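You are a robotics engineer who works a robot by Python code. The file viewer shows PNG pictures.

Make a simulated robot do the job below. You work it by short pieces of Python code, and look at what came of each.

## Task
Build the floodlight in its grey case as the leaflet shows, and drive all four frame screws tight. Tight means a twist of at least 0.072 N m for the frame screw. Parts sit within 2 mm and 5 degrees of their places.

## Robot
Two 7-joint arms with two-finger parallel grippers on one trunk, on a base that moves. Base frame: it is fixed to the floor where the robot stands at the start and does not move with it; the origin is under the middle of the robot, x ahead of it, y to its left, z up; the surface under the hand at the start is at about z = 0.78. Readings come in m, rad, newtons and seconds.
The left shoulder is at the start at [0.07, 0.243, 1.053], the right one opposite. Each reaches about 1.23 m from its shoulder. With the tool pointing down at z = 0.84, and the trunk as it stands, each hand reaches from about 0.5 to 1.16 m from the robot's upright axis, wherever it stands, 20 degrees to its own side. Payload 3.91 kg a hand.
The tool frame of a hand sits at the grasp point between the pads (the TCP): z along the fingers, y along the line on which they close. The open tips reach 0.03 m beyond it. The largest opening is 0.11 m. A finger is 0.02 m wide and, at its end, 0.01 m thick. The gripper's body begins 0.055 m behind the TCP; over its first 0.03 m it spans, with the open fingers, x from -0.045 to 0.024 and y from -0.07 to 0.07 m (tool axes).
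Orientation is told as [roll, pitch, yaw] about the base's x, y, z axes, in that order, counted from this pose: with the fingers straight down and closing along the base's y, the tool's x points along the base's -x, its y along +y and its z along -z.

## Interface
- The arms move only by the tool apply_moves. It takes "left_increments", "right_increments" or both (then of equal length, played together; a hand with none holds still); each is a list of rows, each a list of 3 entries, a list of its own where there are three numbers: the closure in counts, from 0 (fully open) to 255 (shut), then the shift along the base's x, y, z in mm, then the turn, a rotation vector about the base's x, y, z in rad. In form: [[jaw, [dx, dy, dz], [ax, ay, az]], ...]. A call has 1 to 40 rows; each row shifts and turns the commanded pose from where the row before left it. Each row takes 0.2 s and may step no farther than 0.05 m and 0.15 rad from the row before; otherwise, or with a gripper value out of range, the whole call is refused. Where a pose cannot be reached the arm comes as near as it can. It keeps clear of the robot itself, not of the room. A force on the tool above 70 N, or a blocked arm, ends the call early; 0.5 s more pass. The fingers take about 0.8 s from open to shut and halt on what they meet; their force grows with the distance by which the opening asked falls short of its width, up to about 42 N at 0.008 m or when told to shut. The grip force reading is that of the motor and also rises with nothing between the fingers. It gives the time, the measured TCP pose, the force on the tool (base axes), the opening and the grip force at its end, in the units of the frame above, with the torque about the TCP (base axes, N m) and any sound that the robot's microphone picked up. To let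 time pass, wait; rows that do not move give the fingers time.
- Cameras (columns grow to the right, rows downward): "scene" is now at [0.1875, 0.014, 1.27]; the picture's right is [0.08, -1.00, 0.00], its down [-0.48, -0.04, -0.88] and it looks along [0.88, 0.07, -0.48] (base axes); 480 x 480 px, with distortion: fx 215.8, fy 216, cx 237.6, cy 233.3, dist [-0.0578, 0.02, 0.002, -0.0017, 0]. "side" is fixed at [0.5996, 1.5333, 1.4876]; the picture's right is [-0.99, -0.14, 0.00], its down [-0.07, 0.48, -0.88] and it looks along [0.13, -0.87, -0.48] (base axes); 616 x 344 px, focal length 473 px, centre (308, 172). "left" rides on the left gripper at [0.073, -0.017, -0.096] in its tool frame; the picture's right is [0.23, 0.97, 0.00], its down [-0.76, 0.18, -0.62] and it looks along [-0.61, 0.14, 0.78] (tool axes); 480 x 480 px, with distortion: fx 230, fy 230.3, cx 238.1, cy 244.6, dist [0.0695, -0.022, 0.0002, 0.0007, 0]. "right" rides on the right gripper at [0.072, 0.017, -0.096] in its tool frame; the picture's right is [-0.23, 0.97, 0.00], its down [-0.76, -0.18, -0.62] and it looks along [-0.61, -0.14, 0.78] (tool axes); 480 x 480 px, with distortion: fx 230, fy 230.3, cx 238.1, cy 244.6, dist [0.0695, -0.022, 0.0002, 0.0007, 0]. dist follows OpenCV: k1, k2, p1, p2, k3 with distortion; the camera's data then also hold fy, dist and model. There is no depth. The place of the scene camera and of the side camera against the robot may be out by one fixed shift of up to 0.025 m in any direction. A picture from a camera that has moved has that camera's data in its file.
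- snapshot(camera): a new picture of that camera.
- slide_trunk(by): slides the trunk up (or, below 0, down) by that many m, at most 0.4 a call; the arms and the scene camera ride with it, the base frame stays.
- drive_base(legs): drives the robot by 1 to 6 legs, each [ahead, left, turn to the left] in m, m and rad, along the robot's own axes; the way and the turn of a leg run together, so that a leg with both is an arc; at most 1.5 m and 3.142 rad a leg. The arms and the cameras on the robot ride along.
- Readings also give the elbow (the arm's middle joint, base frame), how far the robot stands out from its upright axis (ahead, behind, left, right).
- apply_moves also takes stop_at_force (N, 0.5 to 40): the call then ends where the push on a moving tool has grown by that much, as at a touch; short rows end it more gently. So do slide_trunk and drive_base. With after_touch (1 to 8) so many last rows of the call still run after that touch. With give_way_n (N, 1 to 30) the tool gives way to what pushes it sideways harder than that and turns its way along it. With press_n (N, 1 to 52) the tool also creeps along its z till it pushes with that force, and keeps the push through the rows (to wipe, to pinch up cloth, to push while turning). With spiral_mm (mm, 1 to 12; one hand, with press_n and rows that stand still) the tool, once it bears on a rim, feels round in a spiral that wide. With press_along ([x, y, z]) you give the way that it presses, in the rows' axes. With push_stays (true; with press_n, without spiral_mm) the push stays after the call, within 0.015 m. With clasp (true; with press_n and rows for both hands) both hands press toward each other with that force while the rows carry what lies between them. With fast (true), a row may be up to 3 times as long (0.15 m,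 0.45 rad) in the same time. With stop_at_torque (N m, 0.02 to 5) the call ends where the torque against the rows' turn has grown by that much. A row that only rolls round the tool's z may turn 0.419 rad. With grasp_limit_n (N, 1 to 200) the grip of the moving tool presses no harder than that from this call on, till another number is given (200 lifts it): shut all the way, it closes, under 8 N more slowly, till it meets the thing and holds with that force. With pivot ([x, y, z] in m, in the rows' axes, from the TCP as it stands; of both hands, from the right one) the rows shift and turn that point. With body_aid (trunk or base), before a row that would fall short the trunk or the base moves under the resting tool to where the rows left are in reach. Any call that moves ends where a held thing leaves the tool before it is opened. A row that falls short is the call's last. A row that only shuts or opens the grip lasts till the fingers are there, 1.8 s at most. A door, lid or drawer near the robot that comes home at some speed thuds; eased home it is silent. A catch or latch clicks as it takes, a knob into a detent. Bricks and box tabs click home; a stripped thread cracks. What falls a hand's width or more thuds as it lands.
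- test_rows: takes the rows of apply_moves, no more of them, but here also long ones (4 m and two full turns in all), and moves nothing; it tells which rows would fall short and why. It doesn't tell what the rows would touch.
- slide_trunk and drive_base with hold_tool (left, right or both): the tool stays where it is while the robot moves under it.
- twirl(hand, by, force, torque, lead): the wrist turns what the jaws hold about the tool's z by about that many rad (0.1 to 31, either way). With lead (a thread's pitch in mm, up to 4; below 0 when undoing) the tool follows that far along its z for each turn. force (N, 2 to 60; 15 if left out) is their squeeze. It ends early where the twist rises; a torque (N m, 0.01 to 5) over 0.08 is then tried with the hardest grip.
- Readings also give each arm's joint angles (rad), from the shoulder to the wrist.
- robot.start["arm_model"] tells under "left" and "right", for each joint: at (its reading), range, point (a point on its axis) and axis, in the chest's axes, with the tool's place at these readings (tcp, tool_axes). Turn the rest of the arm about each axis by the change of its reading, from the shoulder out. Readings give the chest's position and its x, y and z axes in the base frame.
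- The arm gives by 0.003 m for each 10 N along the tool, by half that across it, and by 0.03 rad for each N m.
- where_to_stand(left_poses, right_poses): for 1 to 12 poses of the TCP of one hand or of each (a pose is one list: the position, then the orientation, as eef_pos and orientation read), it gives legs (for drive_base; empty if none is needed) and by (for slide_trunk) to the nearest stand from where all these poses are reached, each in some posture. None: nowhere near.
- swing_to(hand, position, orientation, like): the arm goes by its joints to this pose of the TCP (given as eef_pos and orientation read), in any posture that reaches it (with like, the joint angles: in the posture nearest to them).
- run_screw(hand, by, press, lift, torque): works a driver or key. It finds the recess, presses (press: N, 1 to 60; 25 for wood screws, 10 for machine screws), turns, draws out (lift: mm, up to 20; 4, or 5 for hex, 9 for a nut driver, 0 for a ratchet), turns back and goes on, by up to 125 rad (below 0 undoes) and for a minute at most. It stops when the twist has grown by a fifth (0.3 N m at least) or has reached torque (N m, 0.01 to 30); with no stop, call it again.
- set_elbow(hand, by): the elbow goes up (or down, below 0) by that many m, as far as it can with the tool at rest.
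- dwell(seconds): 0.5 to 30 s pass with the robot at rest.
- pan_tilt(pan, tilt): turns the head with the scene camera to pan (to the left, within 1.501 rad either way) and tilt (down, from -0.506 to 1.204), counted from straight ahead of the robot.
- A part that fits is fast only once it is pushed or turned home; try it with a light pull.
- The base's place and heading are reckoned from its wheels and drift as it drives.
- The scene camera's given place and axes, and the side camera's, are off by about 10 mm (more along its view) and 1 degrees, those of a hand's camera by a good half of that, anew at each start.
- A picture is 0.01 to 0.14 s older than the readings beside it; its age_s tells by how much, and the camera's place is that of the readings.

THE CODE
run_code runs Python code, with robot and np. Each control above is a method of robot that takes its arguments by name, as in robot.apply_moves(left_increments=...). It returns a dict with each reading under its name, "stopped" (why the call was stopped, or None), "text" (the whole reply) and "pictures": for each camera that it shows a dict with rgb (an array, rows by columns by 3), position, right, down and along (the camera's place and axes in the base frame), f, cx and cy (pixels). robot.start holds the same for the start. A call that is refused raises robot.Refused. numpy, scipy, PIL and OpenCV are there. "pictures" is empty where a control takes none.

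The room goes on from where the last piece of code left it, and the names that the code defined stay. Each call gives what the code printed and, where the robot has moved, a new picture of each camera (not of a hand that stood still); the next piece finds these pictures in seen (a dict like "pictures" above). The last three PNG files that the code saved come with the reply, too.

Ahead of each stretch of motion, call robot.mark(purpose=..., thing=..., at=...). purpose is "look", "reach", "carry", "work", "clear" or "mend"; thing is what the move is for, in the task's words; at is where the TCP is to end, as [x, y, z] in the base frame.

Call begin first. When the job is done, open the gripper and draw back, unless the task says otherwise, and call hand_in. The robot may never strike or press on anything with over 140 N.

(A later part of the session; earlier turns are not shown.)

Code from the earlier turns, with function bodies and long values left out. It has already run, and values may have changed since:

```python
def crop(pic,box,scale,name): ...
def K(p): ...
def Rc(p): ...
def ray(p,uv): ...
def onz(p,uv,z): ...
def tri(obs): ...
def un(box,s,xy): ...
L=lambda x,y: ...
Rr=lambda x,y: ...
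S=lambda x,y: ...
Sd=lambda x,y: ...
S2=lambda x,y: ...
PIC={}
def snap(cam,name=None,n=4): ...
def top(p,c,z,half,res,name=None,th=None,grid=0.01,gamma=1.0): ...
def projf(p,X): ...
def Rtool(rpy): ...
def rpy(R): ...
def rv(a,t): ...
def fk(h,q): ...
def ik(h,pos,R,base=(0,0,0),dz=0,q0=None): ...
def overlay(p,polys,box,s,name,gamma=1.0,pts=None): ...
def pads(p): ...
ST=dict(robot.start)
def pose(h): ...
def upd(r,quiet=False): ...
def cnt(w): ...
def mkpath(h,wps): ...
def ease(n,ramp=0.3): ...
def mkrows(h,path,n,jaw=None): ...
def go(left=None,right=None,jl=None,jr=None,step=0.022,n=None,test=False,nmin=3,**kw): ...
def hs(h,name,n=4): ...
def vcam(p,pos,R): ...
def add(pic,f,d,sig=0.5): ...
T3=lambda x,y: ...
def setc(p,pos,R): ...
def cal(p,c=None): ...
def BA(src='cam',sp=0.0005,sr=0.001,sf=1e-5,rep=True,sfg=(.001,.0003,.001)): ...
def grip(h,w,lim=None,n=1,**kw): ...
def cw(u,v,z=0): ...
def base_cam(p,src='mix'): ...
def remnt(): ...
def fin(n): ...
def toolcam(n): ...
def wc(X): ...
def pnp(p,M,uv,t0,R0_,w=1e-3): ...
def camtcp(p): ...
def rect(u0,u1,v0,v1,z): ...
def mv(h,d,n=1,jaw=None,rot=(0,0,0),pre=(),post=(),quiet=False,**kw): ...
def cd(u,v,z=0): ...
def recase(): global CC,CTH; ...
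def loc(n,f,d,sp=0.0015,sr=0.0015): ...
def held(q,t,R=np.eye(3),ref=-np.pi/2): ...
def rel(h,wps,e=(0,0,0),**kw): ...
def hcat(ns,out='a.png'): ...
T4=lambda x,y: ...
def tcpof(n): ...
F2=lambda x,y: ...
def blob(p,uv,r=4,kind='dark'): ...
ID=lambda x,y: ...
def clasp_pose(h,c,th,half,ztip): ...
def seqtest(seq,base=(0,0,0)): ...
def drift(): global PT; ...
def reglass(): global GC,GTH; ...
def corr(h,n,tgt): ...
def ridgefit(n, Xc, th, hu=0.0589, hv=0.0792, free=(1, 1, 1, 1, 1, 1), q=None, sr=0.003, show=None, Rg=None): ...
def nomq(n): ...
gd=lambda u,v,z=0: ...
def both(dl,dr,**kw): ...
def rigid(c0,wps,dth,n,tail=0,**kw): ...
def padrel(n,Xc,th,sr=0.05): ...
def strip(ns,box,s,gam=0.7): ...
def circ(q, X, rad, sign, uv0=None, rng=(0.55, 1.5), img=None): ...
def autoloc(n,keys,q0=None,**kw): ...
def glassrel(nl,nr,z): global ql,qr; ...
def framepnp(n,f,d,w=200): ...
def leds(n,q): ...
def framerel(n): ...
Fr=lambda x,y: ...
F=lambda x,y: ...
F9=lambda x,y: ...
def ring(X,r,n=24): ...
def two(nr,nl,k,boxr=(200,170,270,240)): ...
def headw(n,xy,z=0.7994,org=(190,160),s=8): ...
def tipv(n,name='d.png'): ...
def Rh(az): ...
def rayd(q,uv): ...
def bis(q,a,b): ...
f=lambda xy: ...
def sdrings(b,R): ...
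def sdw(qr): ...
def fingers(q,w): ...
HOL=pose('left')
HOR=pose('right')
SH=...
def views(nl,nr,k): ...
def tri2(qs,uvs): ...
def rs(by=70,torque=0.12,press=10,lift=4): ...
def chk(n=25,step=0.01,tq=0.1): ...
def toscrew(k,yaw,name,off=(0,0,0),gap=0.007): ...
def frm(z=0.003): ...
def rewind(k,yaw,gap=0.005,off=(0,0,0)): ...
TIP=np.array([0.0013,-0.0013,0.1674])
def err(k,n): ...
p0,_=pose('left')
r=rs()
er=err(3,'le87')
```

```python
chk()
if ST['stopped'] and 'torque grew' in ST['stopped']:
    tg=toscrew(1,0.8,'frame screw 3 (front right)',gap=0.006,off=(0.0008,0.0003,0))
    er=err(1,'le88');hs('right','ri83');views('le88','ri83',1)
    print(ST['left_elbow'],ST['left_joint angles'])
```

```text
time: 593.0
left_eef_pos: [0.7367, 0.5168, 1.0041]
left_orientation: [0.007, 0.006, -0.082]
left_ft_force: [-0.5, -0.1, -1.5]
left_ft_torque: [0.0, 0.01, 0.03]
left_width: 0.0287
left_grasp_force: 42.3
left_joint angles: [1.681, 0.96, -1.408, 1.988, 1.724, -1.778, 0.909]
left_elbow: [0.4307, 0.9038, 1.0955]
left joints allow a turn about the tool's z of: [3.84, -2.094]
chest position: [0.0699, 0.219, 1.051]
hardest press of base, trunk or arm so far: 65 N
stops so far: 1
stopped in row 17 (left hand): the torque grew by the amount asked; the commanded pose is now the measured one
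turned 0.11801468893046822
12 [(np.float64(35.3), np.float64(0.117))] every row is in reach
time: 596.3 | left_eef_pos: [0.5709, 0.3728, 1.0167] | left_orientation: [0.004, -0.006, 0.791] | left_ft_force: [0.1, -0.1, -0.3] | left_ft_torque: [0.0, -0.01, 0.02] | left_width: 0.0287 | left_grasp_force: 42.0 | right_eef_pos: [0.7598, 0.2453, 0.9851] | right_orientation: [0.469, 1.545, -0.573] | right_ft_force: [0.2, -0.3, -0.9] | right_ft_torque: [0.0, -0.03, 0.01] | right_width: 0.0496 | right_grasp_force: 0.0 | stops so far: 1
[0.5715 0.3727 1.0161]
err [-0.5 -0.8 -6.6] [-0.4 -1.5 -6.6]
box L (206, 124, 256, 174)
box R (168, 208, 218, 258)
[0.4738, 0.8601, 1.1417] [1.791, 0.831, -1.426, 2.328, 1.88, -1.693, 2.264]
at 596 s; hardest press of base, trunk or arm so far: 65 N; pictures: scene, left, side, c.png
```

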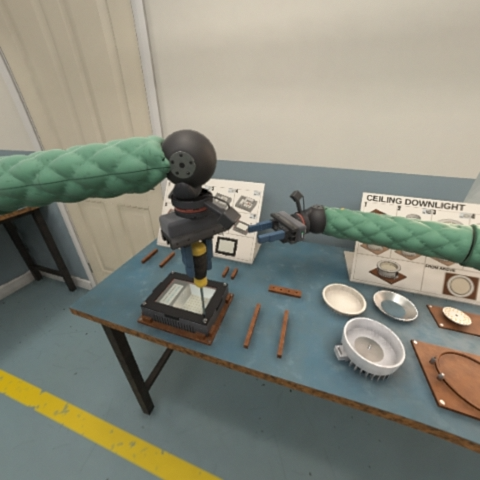

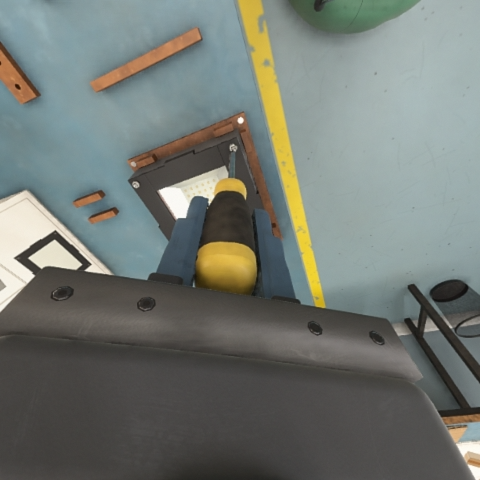

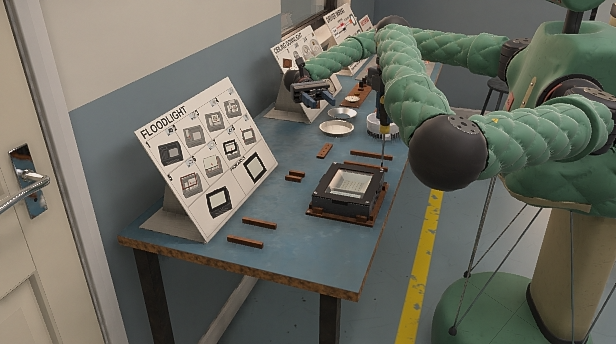

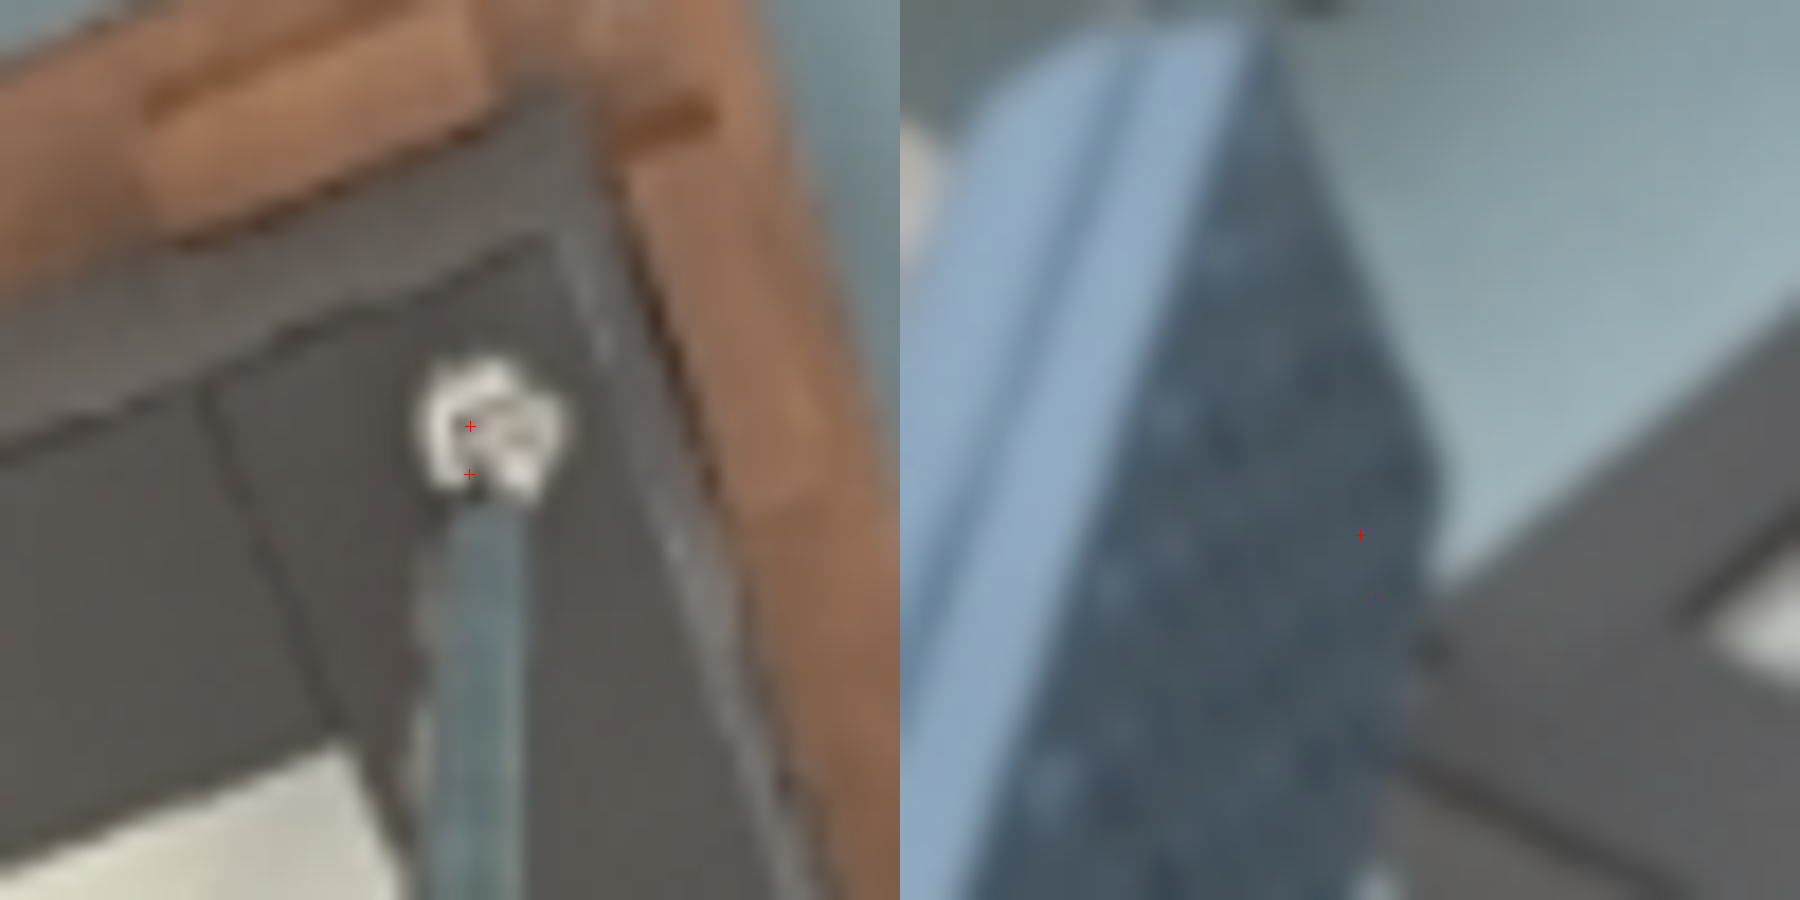

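```python
p0,_=pose('left');SH[1]=SH[1]+[-0.0003,0.0008,0]
robot.mark(purpose='work',thing='frame screw 3 (front right)',at=[p0[0],p0[1],1.005])
r=rs()
er=err(1,'le89');hs('right','ri84');views('le89','ri84',1)
```

```text
time: 655.8
left_eef_pos: [0.5694, 0.371, 1.0125]
left_orientation: [-0.004, -0.007, 2.565]
left_ft_force: [-0.2, -0.1, -0.9]
left_ft_torque: [0.03, 0.01, 0.02]
left_width: 0.0287
left_grasp_force: 42.0
left_joint angles: [1.459, 0.754, -1.072, 2.335, 1.805, -1.939, -2.169]
left_elbow: [0.5129, 0.8326, 1.0232]
chest position: [0.0694, 0.2174, 1.0514]
hardest press of base, trunk or arm so far: 65 N
stops so far: 1
turned: 16.197
err [-0.9 -0.6 -2.6] [-0.2 -1.2 -2.4]
box L (206, 124, 256, 174)
box R (169, 208, 219, 258)
at 656 s; hardest press of base, trunk or arm so far: 65 N; pictures: scene, left, side, c.png
```

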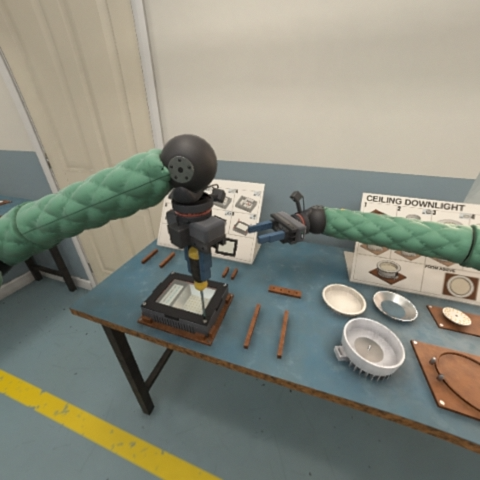

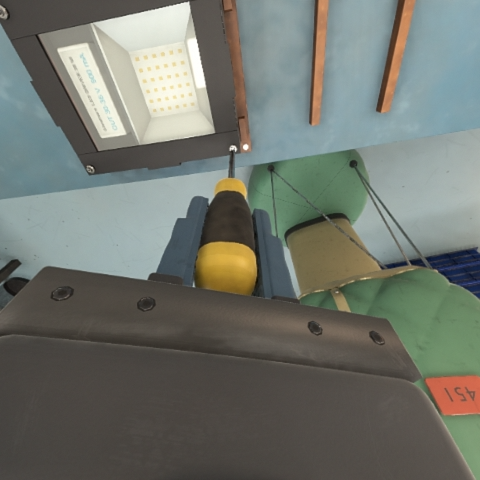

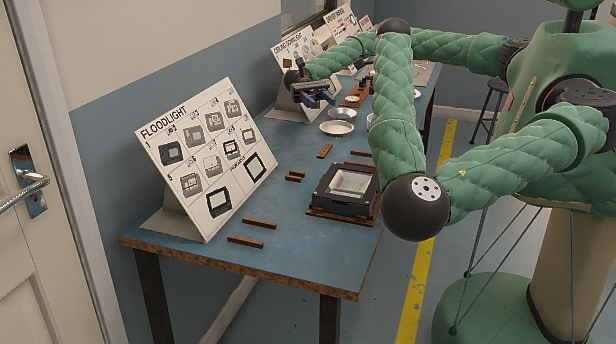

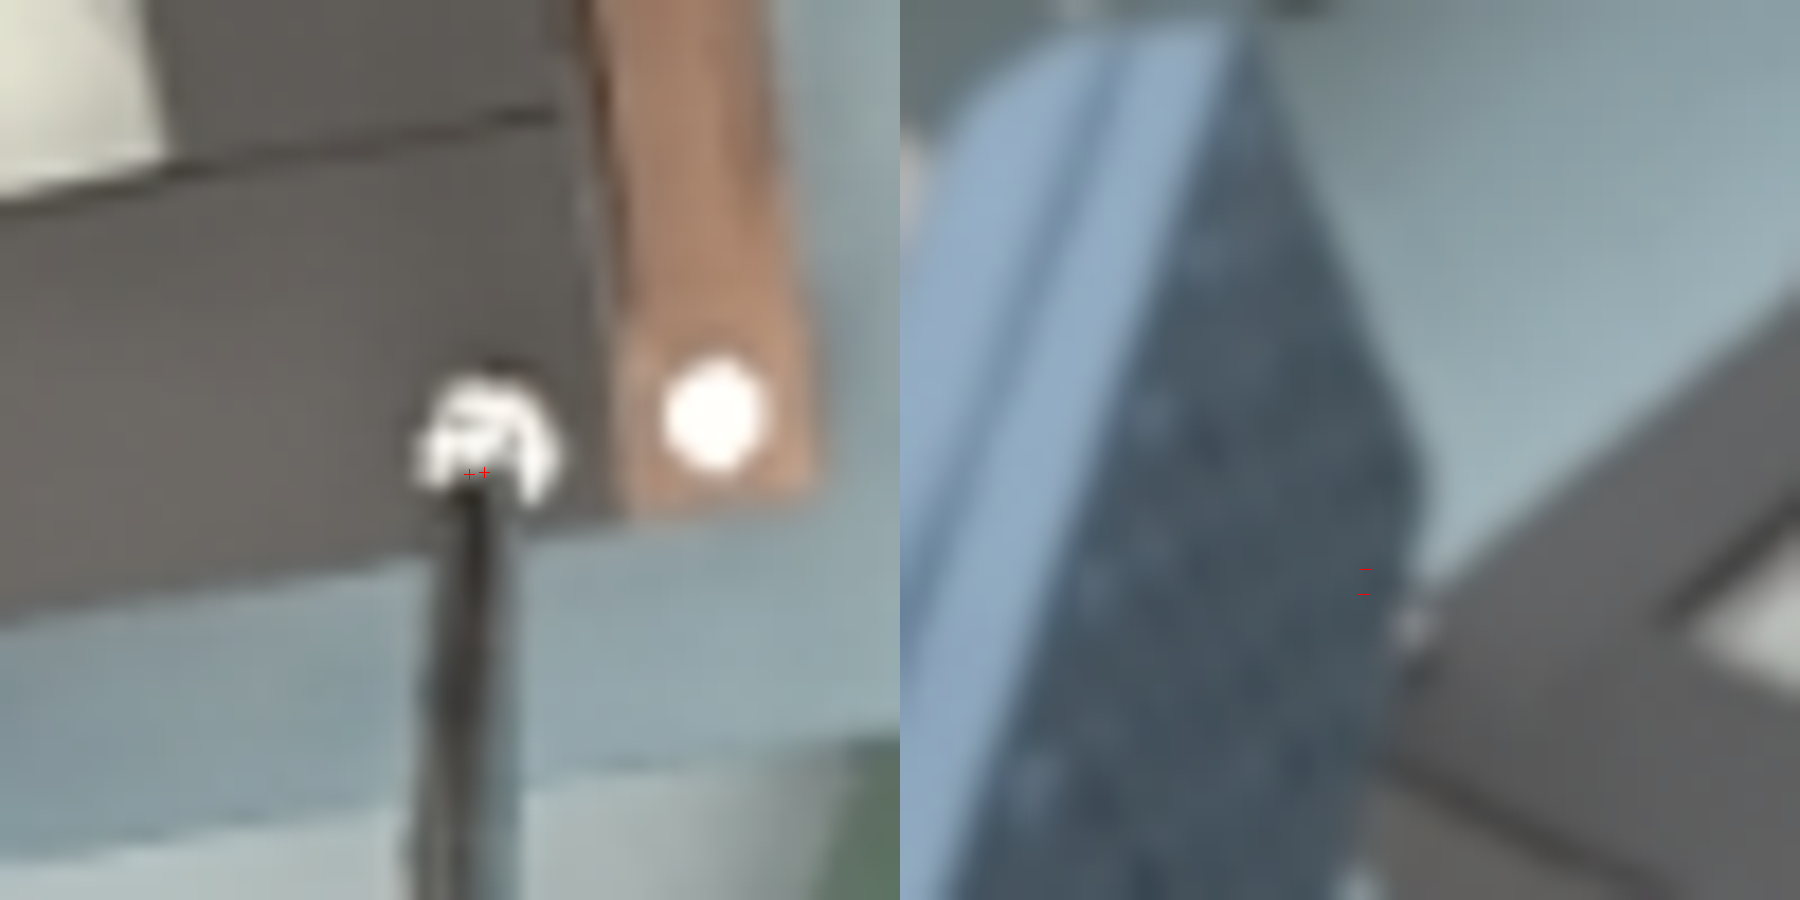

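```python
r=rs()
er=err(1,'le90');hs('right','ri85');views('le90','ri85',1)
```

```text
time: 691.9
left_eef_pos: [0.5704, 0.371, 1.0055]
left_orientation: [0.007, -0.011, -0.815]
left_ft_force: [0.7, 0.4, 0.9]
left_ft_torque: [-0.04, 0.0, 0.0]
left_width: 0.0287
left_grasp_force: 41.9
left_joint angles: [1.735, 0.833, -1.393, 2.344, 1.841, -1.7, 0.67]
left_elbow: [0.4767, 0.8618, 1.1219]
chest position: [0.0692, 0.2175, 1.0511]
hardest press of base, trunk or arm so far: 65 N
stops so far: 1
turned: 9.669
stopped: the twist has grown
err [0.3 1.4 4.8] [-0.3  0.9  4.6]
box L (206, 124, 256, 174)
box R (169, 208, 219, 258)
at 692 s; hardest press of base, trunk or arm so far: 65 N; pictures: scene, left, side, c.png
```

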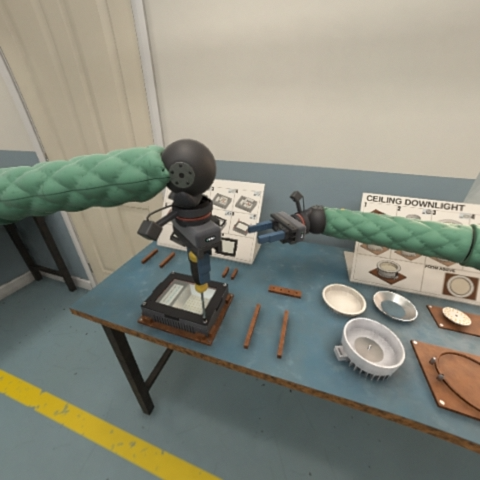

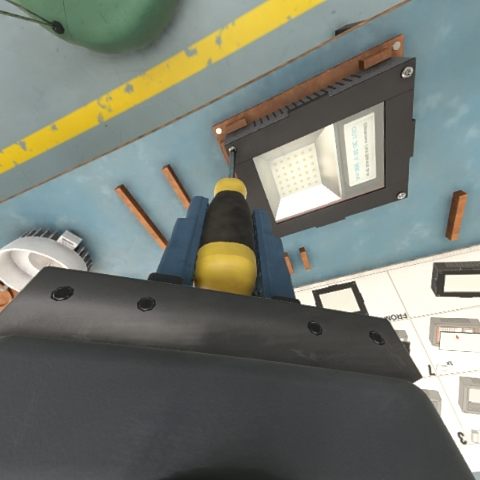

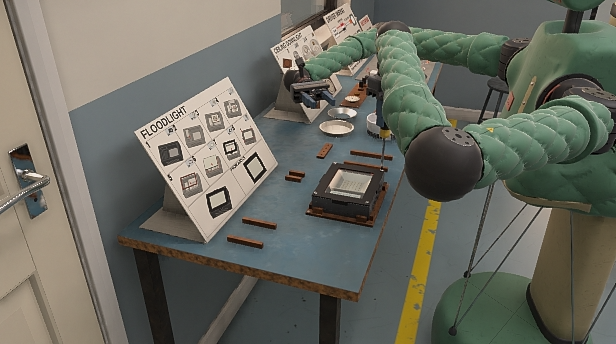

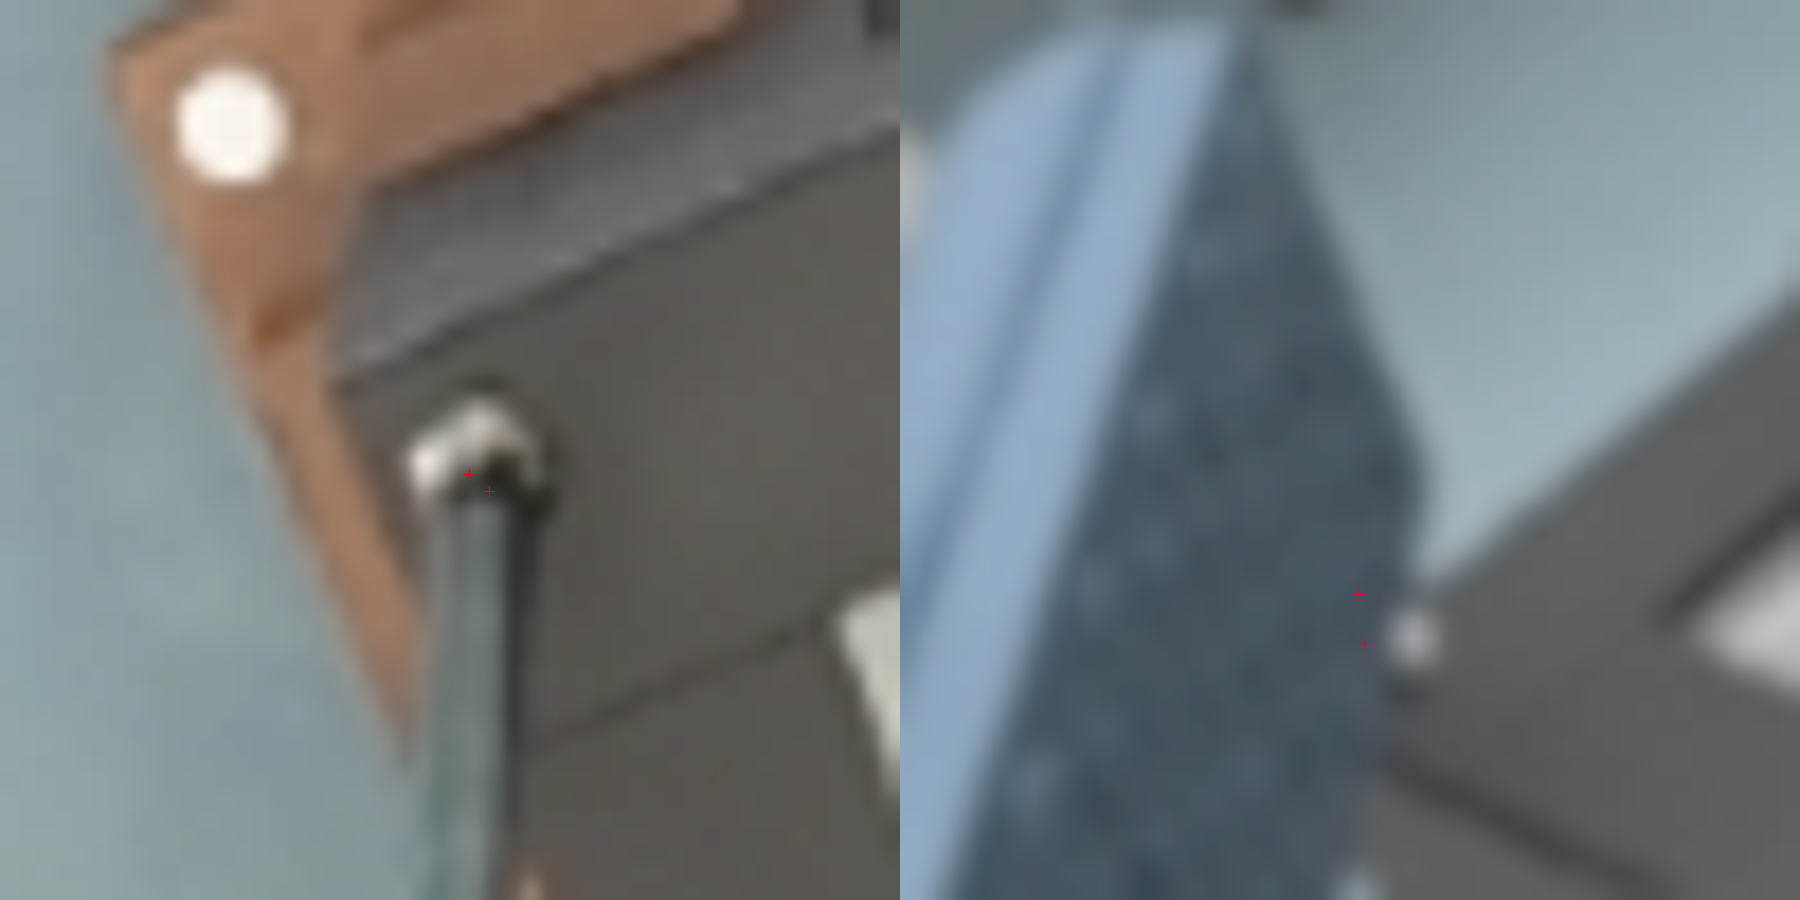

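```python
chk()
if ST['stopped'] and 'torque grew' in ST['stopped']:
    TIP=np.array([0.0013,-0.0009,0.1674]);SH[4]=np.array([0.7024,0.3455,0.8387])
    tg=toscrew(4,0.75,'frame screw 1',gap=0.006)
    er=err(4,'le91');hs('right','ri86');views('le91','ri86',4)
    print(ST['left_elbow'],ST['left_joint angles'])
```

```text
time: 694.7
left_eef_pos: [0.57, 0.3706, 1.0055]
left_orientation: [0.003, -0.007, -0.868]
left_ft_force: [-0.7, 0.1, 1.2]
left_ft_torque: [0.04, 0.02, 0.07]
left_width: 0.0287
left_grasp_force: 41.7
left_joint angles: [1.73, 0.831, -1.388, 2.342, 1.843, -1.705, 0.616]
left_elbow: [0.4819, 0.8617, 1.1214]
left joints allow a turn about the tool's z of: [3.665, -2.443]
chest position: [0.0693, 0.2175, 1.0511]
hardest press of base, trunk or arm so far: 65 N
stops so far: 1
stopped in row 10 (left hand): the torque grew by the amount asked; the commanded pose is now the measured one
turned 0.05301726537056824
20 [(np.float64(12.3), np.float64(0.123))] every row is in reach
time: 699.0 | left_eef_pos: [0.7034, 0.3473, 1.0099] | left_orientation: [0.004, 0.004, 0.744] | left_ft_force: [0.1, -0.6, -0.5] | left_ft_torque: [0.03, 0.0, 0.01] | left_width: 0.0287 | left_grasp_force: 41.9 | right_eef_pos: [0.7599, 0.245, 0.9851] | right_orientation: [0.476, 1.548, -0.566] | right_ft_force: [0.1, 0.2, -0.3] | right_ft_torque: [0.0, 0.0, -0.05] | right_width: 0.0496 | right_grasp_force: 0.1 | stops so far: 1
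[0.7027 0.347  1.0121]
err [ 0.5  0.2 -4.2] [ 0.3 -0.3 -3.8]
box L (206, 124, 256, 174)
box R (235, 240, 285, 290)
[0.518, 0.8122, 1.1552] [1.815, 0.716, -1.545, 2.04, 1.815, -1.653, 2.028]
at 699 s; hardest press of base, trunk or arm so far: 65 N; pictures: scene, left, side, c.png
```

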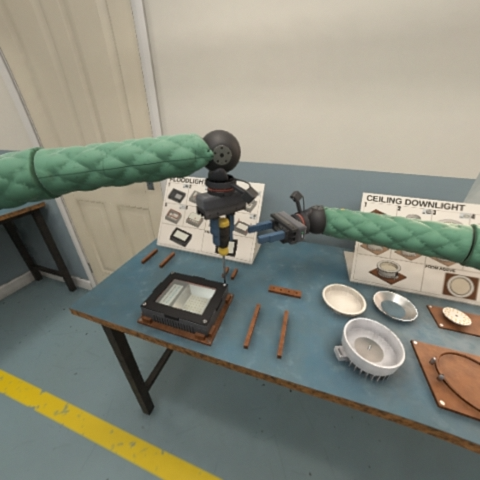

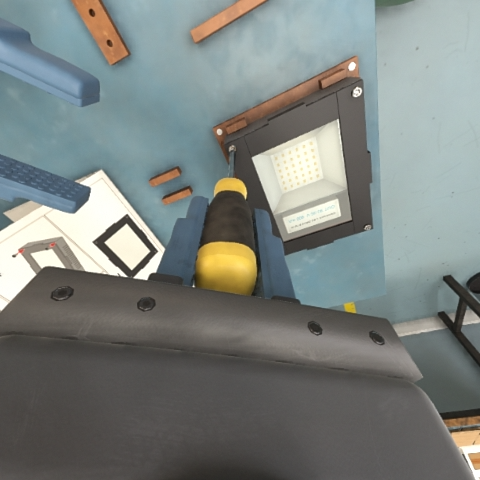

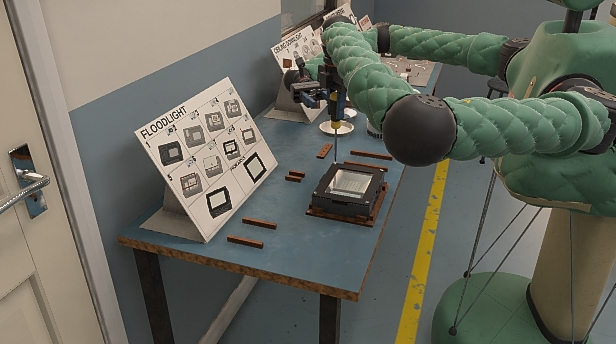

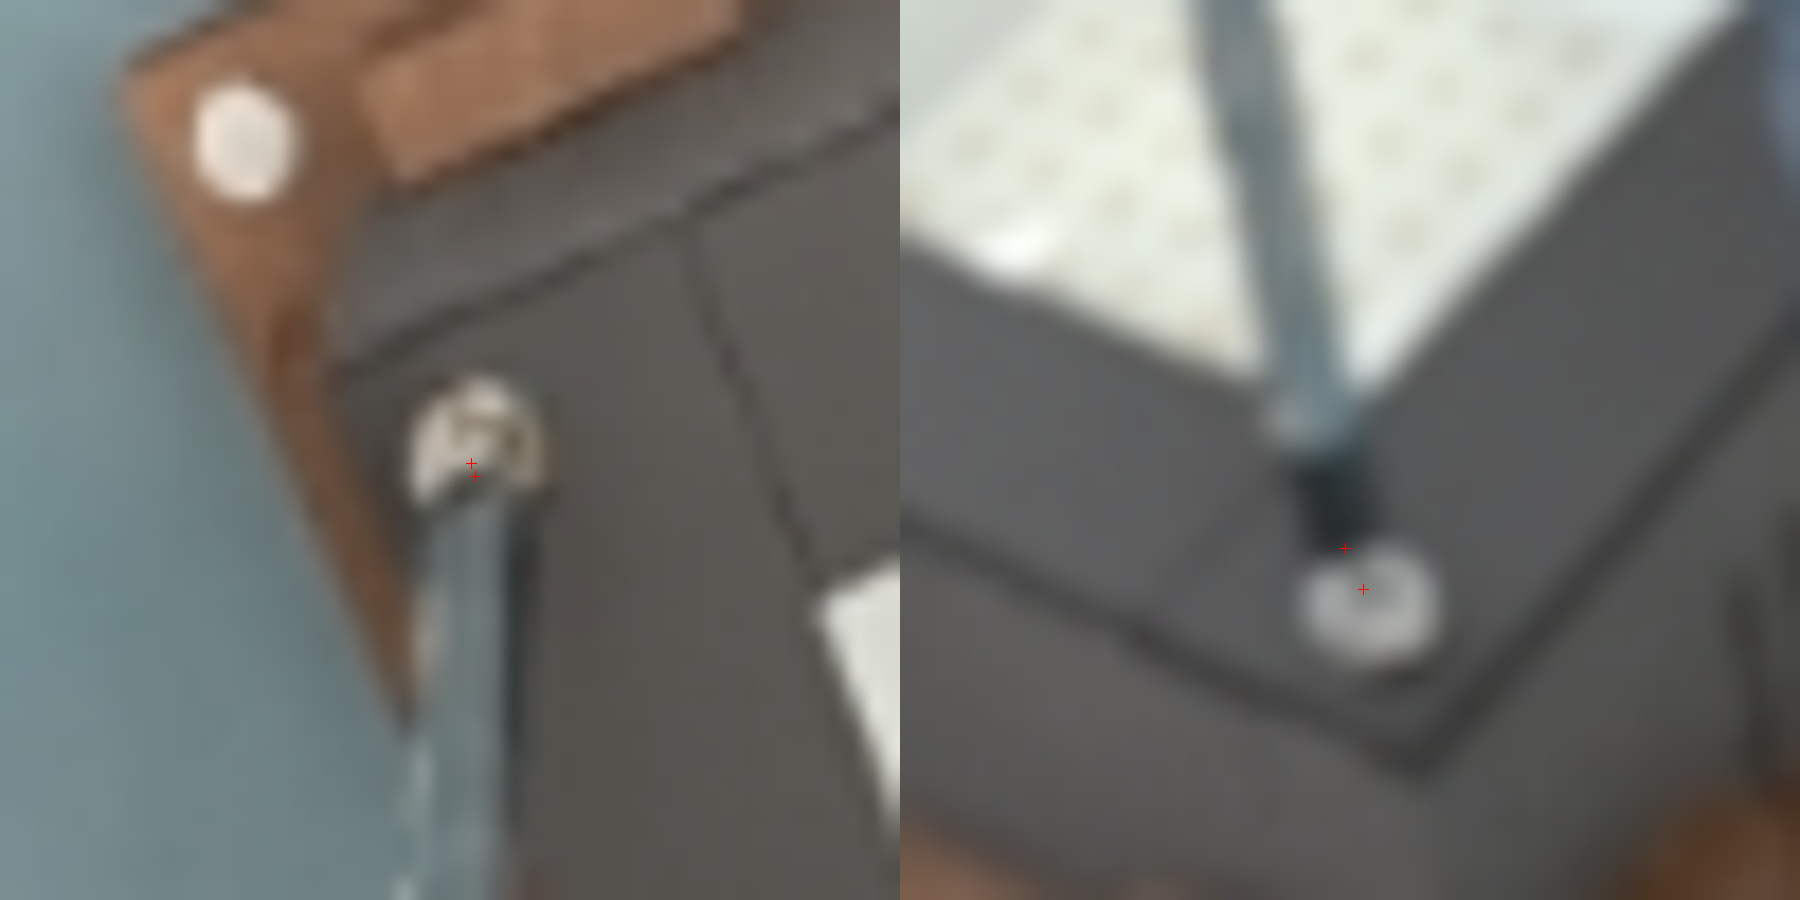

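```python
p0,R0=pose('left')
robot.mark(purpose='work',thing='frame screw 1',at=[p0[0],p0[1],1.005])
mv('left',[0.2,0,-2.5],3,rot=(0,0,0.51-0.75),pivot=(R0@TIP).tolist())
p0,R0=pose('left');ax=R0[:,2]
rows=[[255,[0,0,0],[0,0,0]]]*6+[[255,[0,0,0],(ax*0.01).tolist()]]*25
r=robot.apply_moves(left_increments=rows,press_n=10,stop_at_torque=0.1,pivot=(R0@TIP).tolist());upd(r)
er=err(4,'le92');hs('right','ri87');views('le92','ri87',4)
```

```text
time: 700.1 | left_eef_pos: [0.7041, 0.3476, 1.009] | left_orientation: [0.006, 0.004, 0.506] | left_ft_force: [-0.8, -0.2, -1.1] | left_ft_torque: [0.03, 0.01, 0.0] | left_width: 0.0287 | left_grasp_force: 42.3 | right_eef_pos: [0.7596, 0.2449, 0.9852] | right_orientation: [0.489, 1.548, -0.554] | right_ft_force: [-0.7, 0.9, -0.1] | right_ft_torque: [-0.02, -0.01, 0.0] | right_width: 0.0496 | right_grasp_force: 0.1 | stops so far: 1
time: 704.0 | left_eef_pos: [0.7048, 0.3474, 1.0055] | left_orientation: [0.008, 0.005, 0.456] | left_ft_force: [-0.2, -0.1, 1.1] | left_ft_torque: [0.03, 0.02, 0.04] | left_width: 0.0287 | left_grasp_force: 42.2 | right_eef_pos: [0.7602, 0.245, 0.9848] | right_orientation: [0.467, 1.545, -0.575] | right_ft_force: [-0.6, -0.1, 1.0] | right_ft_torque: [0.0, -0.01, 0.05] | right_width: 0.0496 | right_grasp_force: 0.0 | stops so far: 1 | stopped in row 14 (left hand): the torque grew by the amount asked; the commanded pose is now the measured one
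err [ -4.2 -13.5   1.2] [-0.3 -0.8  0.6]
box L (206, 124, 256, 174)
box R (164, 227, 214, 277)
at 704 s; hardest press of base, trunk or arm so far: 65 N; pictures: scene, left, side, c.png
```

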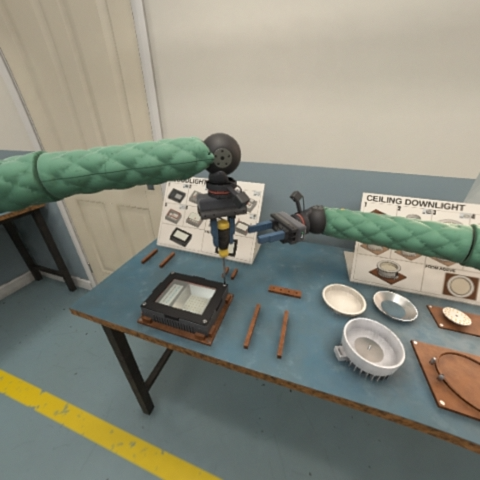

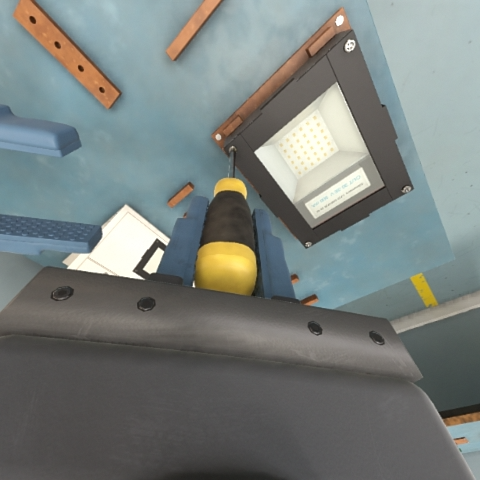

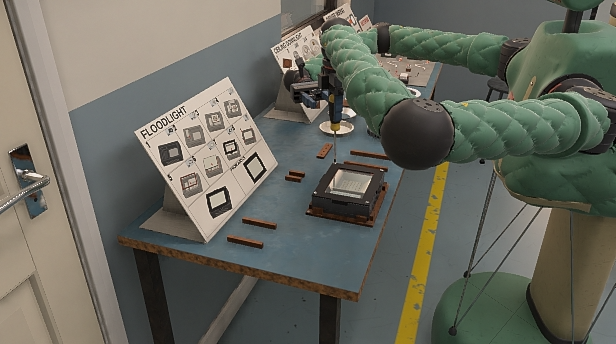

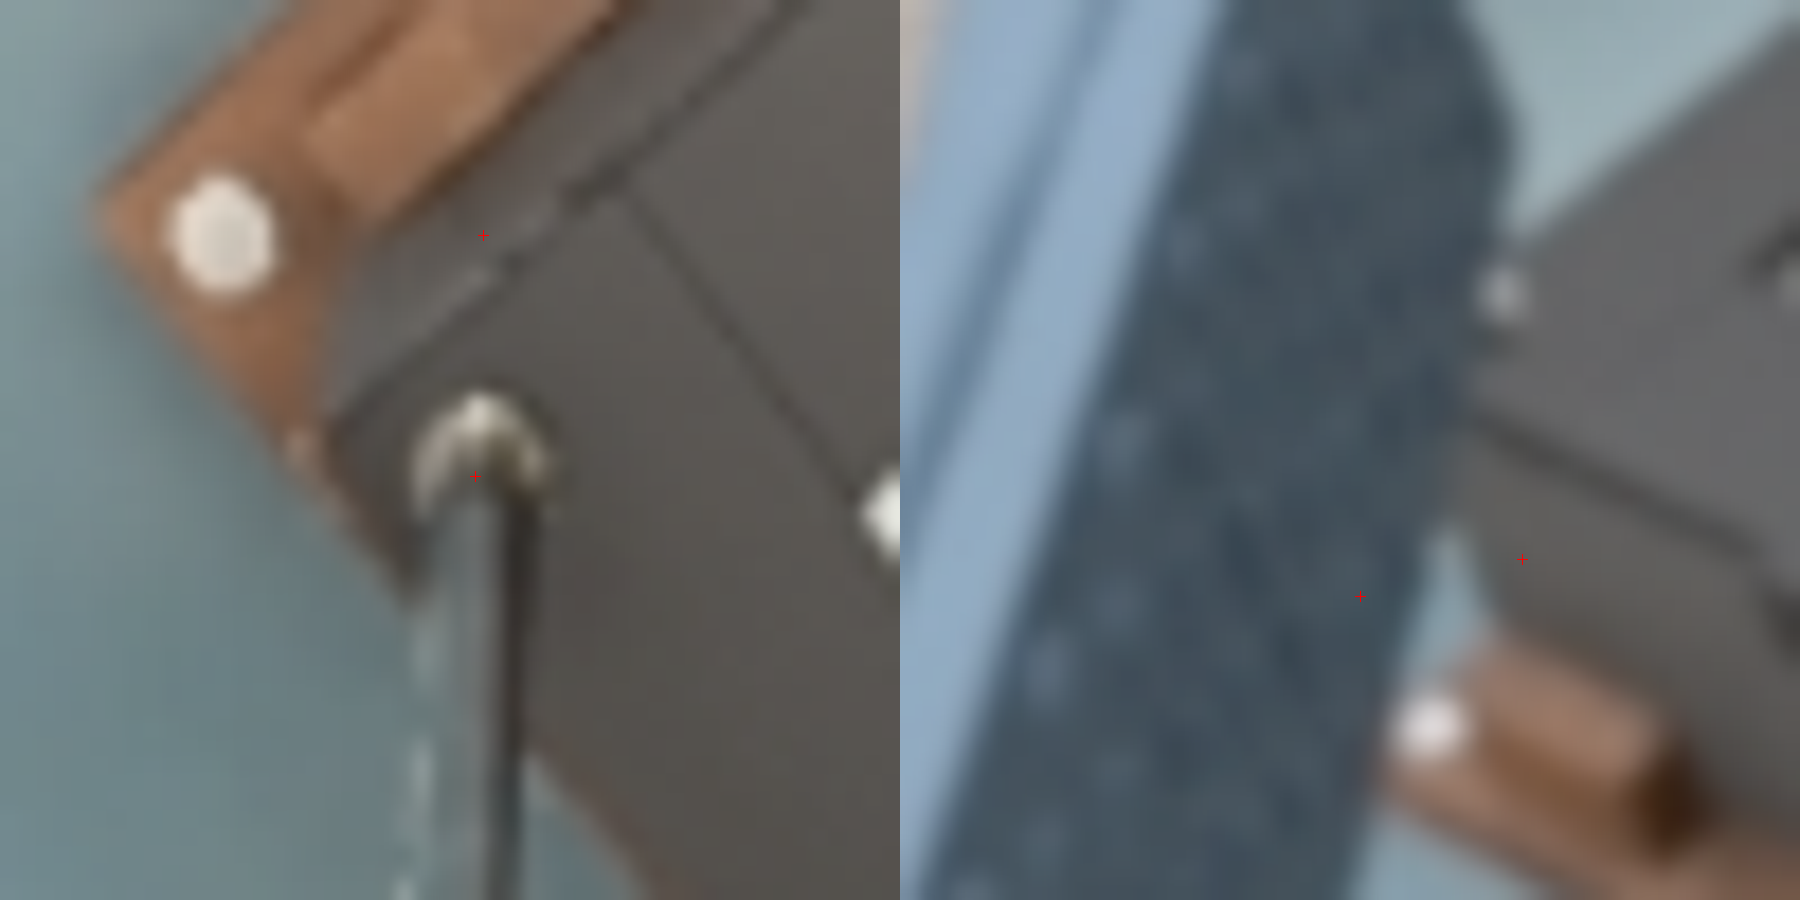

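```python
R0=np.diag([-1.,1,-1]);print(Rtool([0,0,0]),rpy(HOL[1]))
pl,Rl=pose('left');pr,Rr=pose('right');print(Rr[:,2],HOR[1][:,2])
assert np.allclose(rpy(HOL[1]),[-0.012,-0.011,0.673],atol=2e-3)
tg=HOL[0]+(pr-HOR[0]);zd=Rr[:,2]*[1,1,0]
robot.mark(purpose='carry',thing='screwdriver back to the right hand',at=tg.tolist())
go(left=[(pl+[0,0,0.014],Rl),(tg+0.055*zd-[0,0,0.003],HOL[1]),(tg+0.025*zd,HOL[1]),(tg,HOL[1])],n=10)
hs('left','le93');hs('right','ri88')
crop(PIC['ri88'],(80,0,400,320),2,'t0.png');crop(PIC['ri66'],(80,0,400,320),2,'t1.png');crop(PIC['le93'],(100,100,320,320),2.9,'t2.png');hcat(['t0.png','t1.png','t2.png'],'c.png');print(tg)
```

```text
[[-1.  0.  0.]
 [ 0.  1.  0.]
 [ 0.  0. -1.]] [-0.012 -0.011  0.673]
[-0.5042  0.8633 -0.023 ] [-0.5051  0.8628 -0.0229]
time: 706.7 | left_eef_pos: [0.7465, 0.2703, 1.036] | left_orientation: [-0.019, -0.008, 0.671] | left_ft_force: [-0.5, -0.1, -1.4] | left_ft_torque: [0.02, -0.01, 0.03] | left_width: 0.0287 | left_grasp_force: 42.0 | right_eef_pos: [0.7589, 0.2455, 0.9849] | right_orientation: [0.502, 1.546, -0.538] | right_ft_force: [0.4, -1.1, 0.2] | right_ft_torque: [-0.02, 0.02, 0.01] | right_width: 0.0496 | right_grasp_force: 0.0 | stops so far: 1
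[0.7465 0.2687 1.0368]
at 707 s; hardest press of base, trunk or arm so far: 65 N; pictures: scene, left, side, c.png
```

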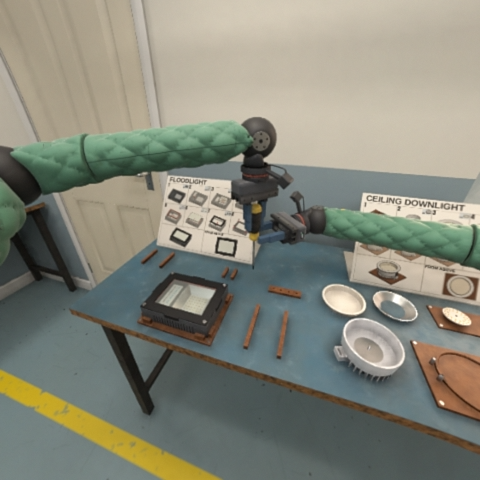

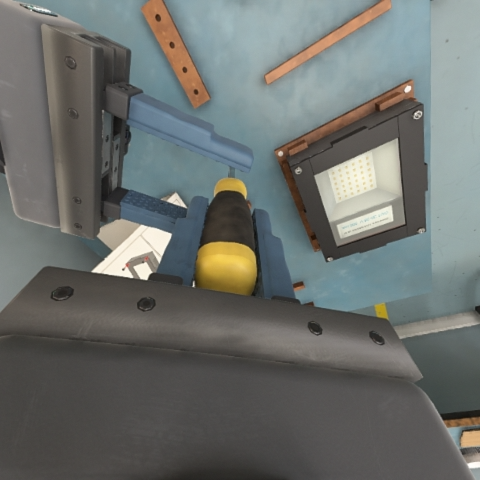

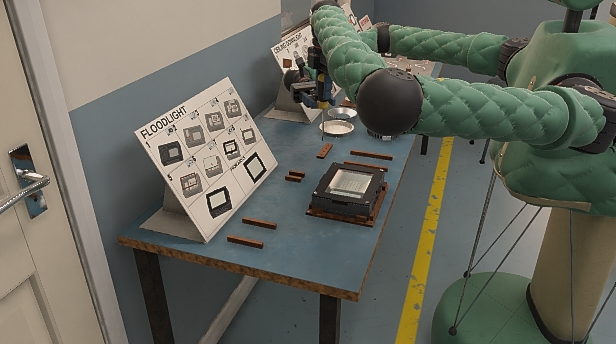

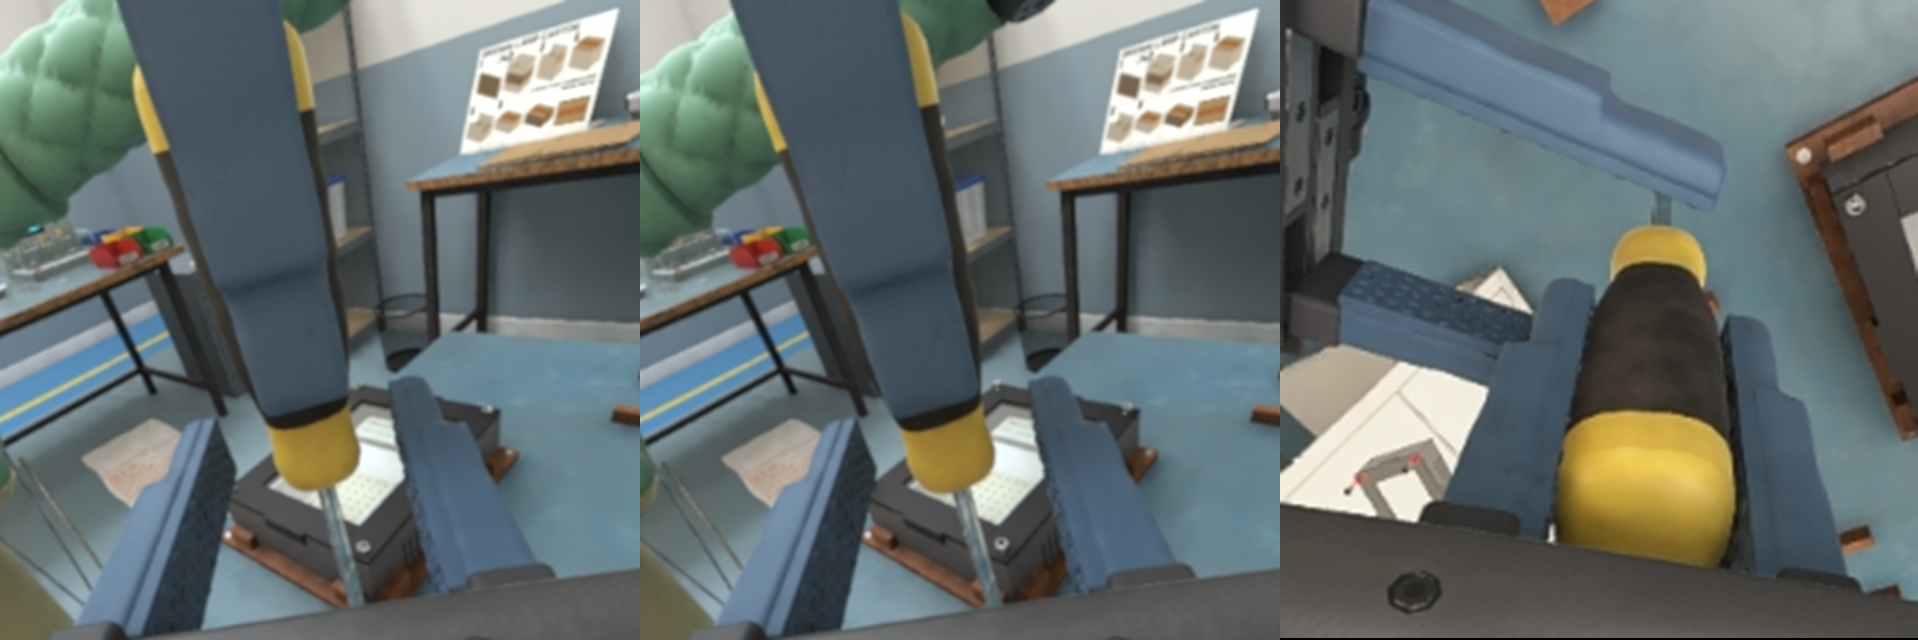

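```python
grip('right',255,lim=200)
assert 0.023<ST['right_width']<0.03 and ST['right_grasp_force']>30
LE=np.array([0.60,0.42,1.10])
robot.mark(purpose='clear',thing='screwdriver (left hand lets go)',at=LE.tolist())
grip('left',0.056)
pl,Rl=pose('left')
W=[(pl+[0,0,0.05],Rl),(pl+[-0.008,0.008,0.082],Rl),(pl+[-0.05,0.055,0.085],[0,0,0.62]),(LE,[0,0,0.5])]
go(left=W,test=True);go(left=W)
hs('left','le94');hs('right','ri89');print(ST['right_elbow'])
crop(PIC['ri89'],(80,0,400,320),2,'t0.png');crop(PIC['ri62'],(80,0,400,320),2,'t1.png');hcat(['t0.png','t1.png'],'c.png')
crop(PIC['le94'],(100,40,360,260),5,'d.png')
```

```text
time: 707.7 | left_eef_pos: [0.7461, 0.2702, 1.0363] | left_orientation: [-0.019, -0.004, 0.672] | left_ft_force: [-2.2, -0.9, -0.2] | left_mean force: [-1.39, -0.7, -0.32] | left_ft_torque: [-0.02, 0.04, -0.04] | left_width: 0.0287 | left_grasp_force: 41.8 | right_eef_pos: [0.7593, 0.2457, 0.9848] | right_orientation: [0.47, 1.547, -0.571] | right_ft_force: [2.1, 2.0, -0.2] | right_mean force: [1.03, 0.95, -0.13] | right_ft_torque: [-0.05, 0.04, -0.03] | right_width: 0.0267 | right_grasp_force: 41.8 | stops so far: 1
time: 708.5 | left_eef_pos: [0.7462, 0.2703, 1.0359] | left_orientation: [-0.016, -0.009, 0.67] | left_ft_force: [-0.5, 0.3, -0.2] | left_mean force: [-0.49, -0.56, 0.31] | left_ft_torque: [0.02, -0.03, -0.05] | left_width: 0.0559 | left_grasp_force: 0.1 | right_eef_pos: [0.7589, 0.2456, 0.9848] | right_orientation: [0.501, 1.548, -0.541] | right_ft_force: [0.1, -0.8, -0.6] | right_mean force: [0.41, 0.53, -0.13] | right_ft_torque: [-0.03, 0.0, 0.02] | right_width: 0.0267 | right_grasp_force: 41.8 | stops so far: 1
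13 [(np.float64(33.4), np.float64(0.027))] every row is in reach
time: 712.0 | left_eef_pos: [0.6023, 0.4186, 1.0999] | left_orientation: [-0.006, -0.004, 0.503] | left_ft_force: [-0.8, 0.5, 0.8] | left_ft_torque: [-0.01, -0.01, -0.04] | left_width: 0.0559 | left_grasp_force: 0.0 | right_eef_pos: [0.7581, 0.247, 0.9846] | right_orientation: [0.462, 1.547, -0.581] | right_ft_force: [0.8, -0.4, -0.2] | right_ft_torque: [-0.01, 0.0, -0.01] | right_width: 0.0267 | right_grasp_force: 42.2 | stops so far: 1
[0.5817, -0.3408, 1.0419]
at 712 s; hardest press of base, trunk or arm so far: 65 N; pictures: scene, right, left, side, c.png, d.png
```

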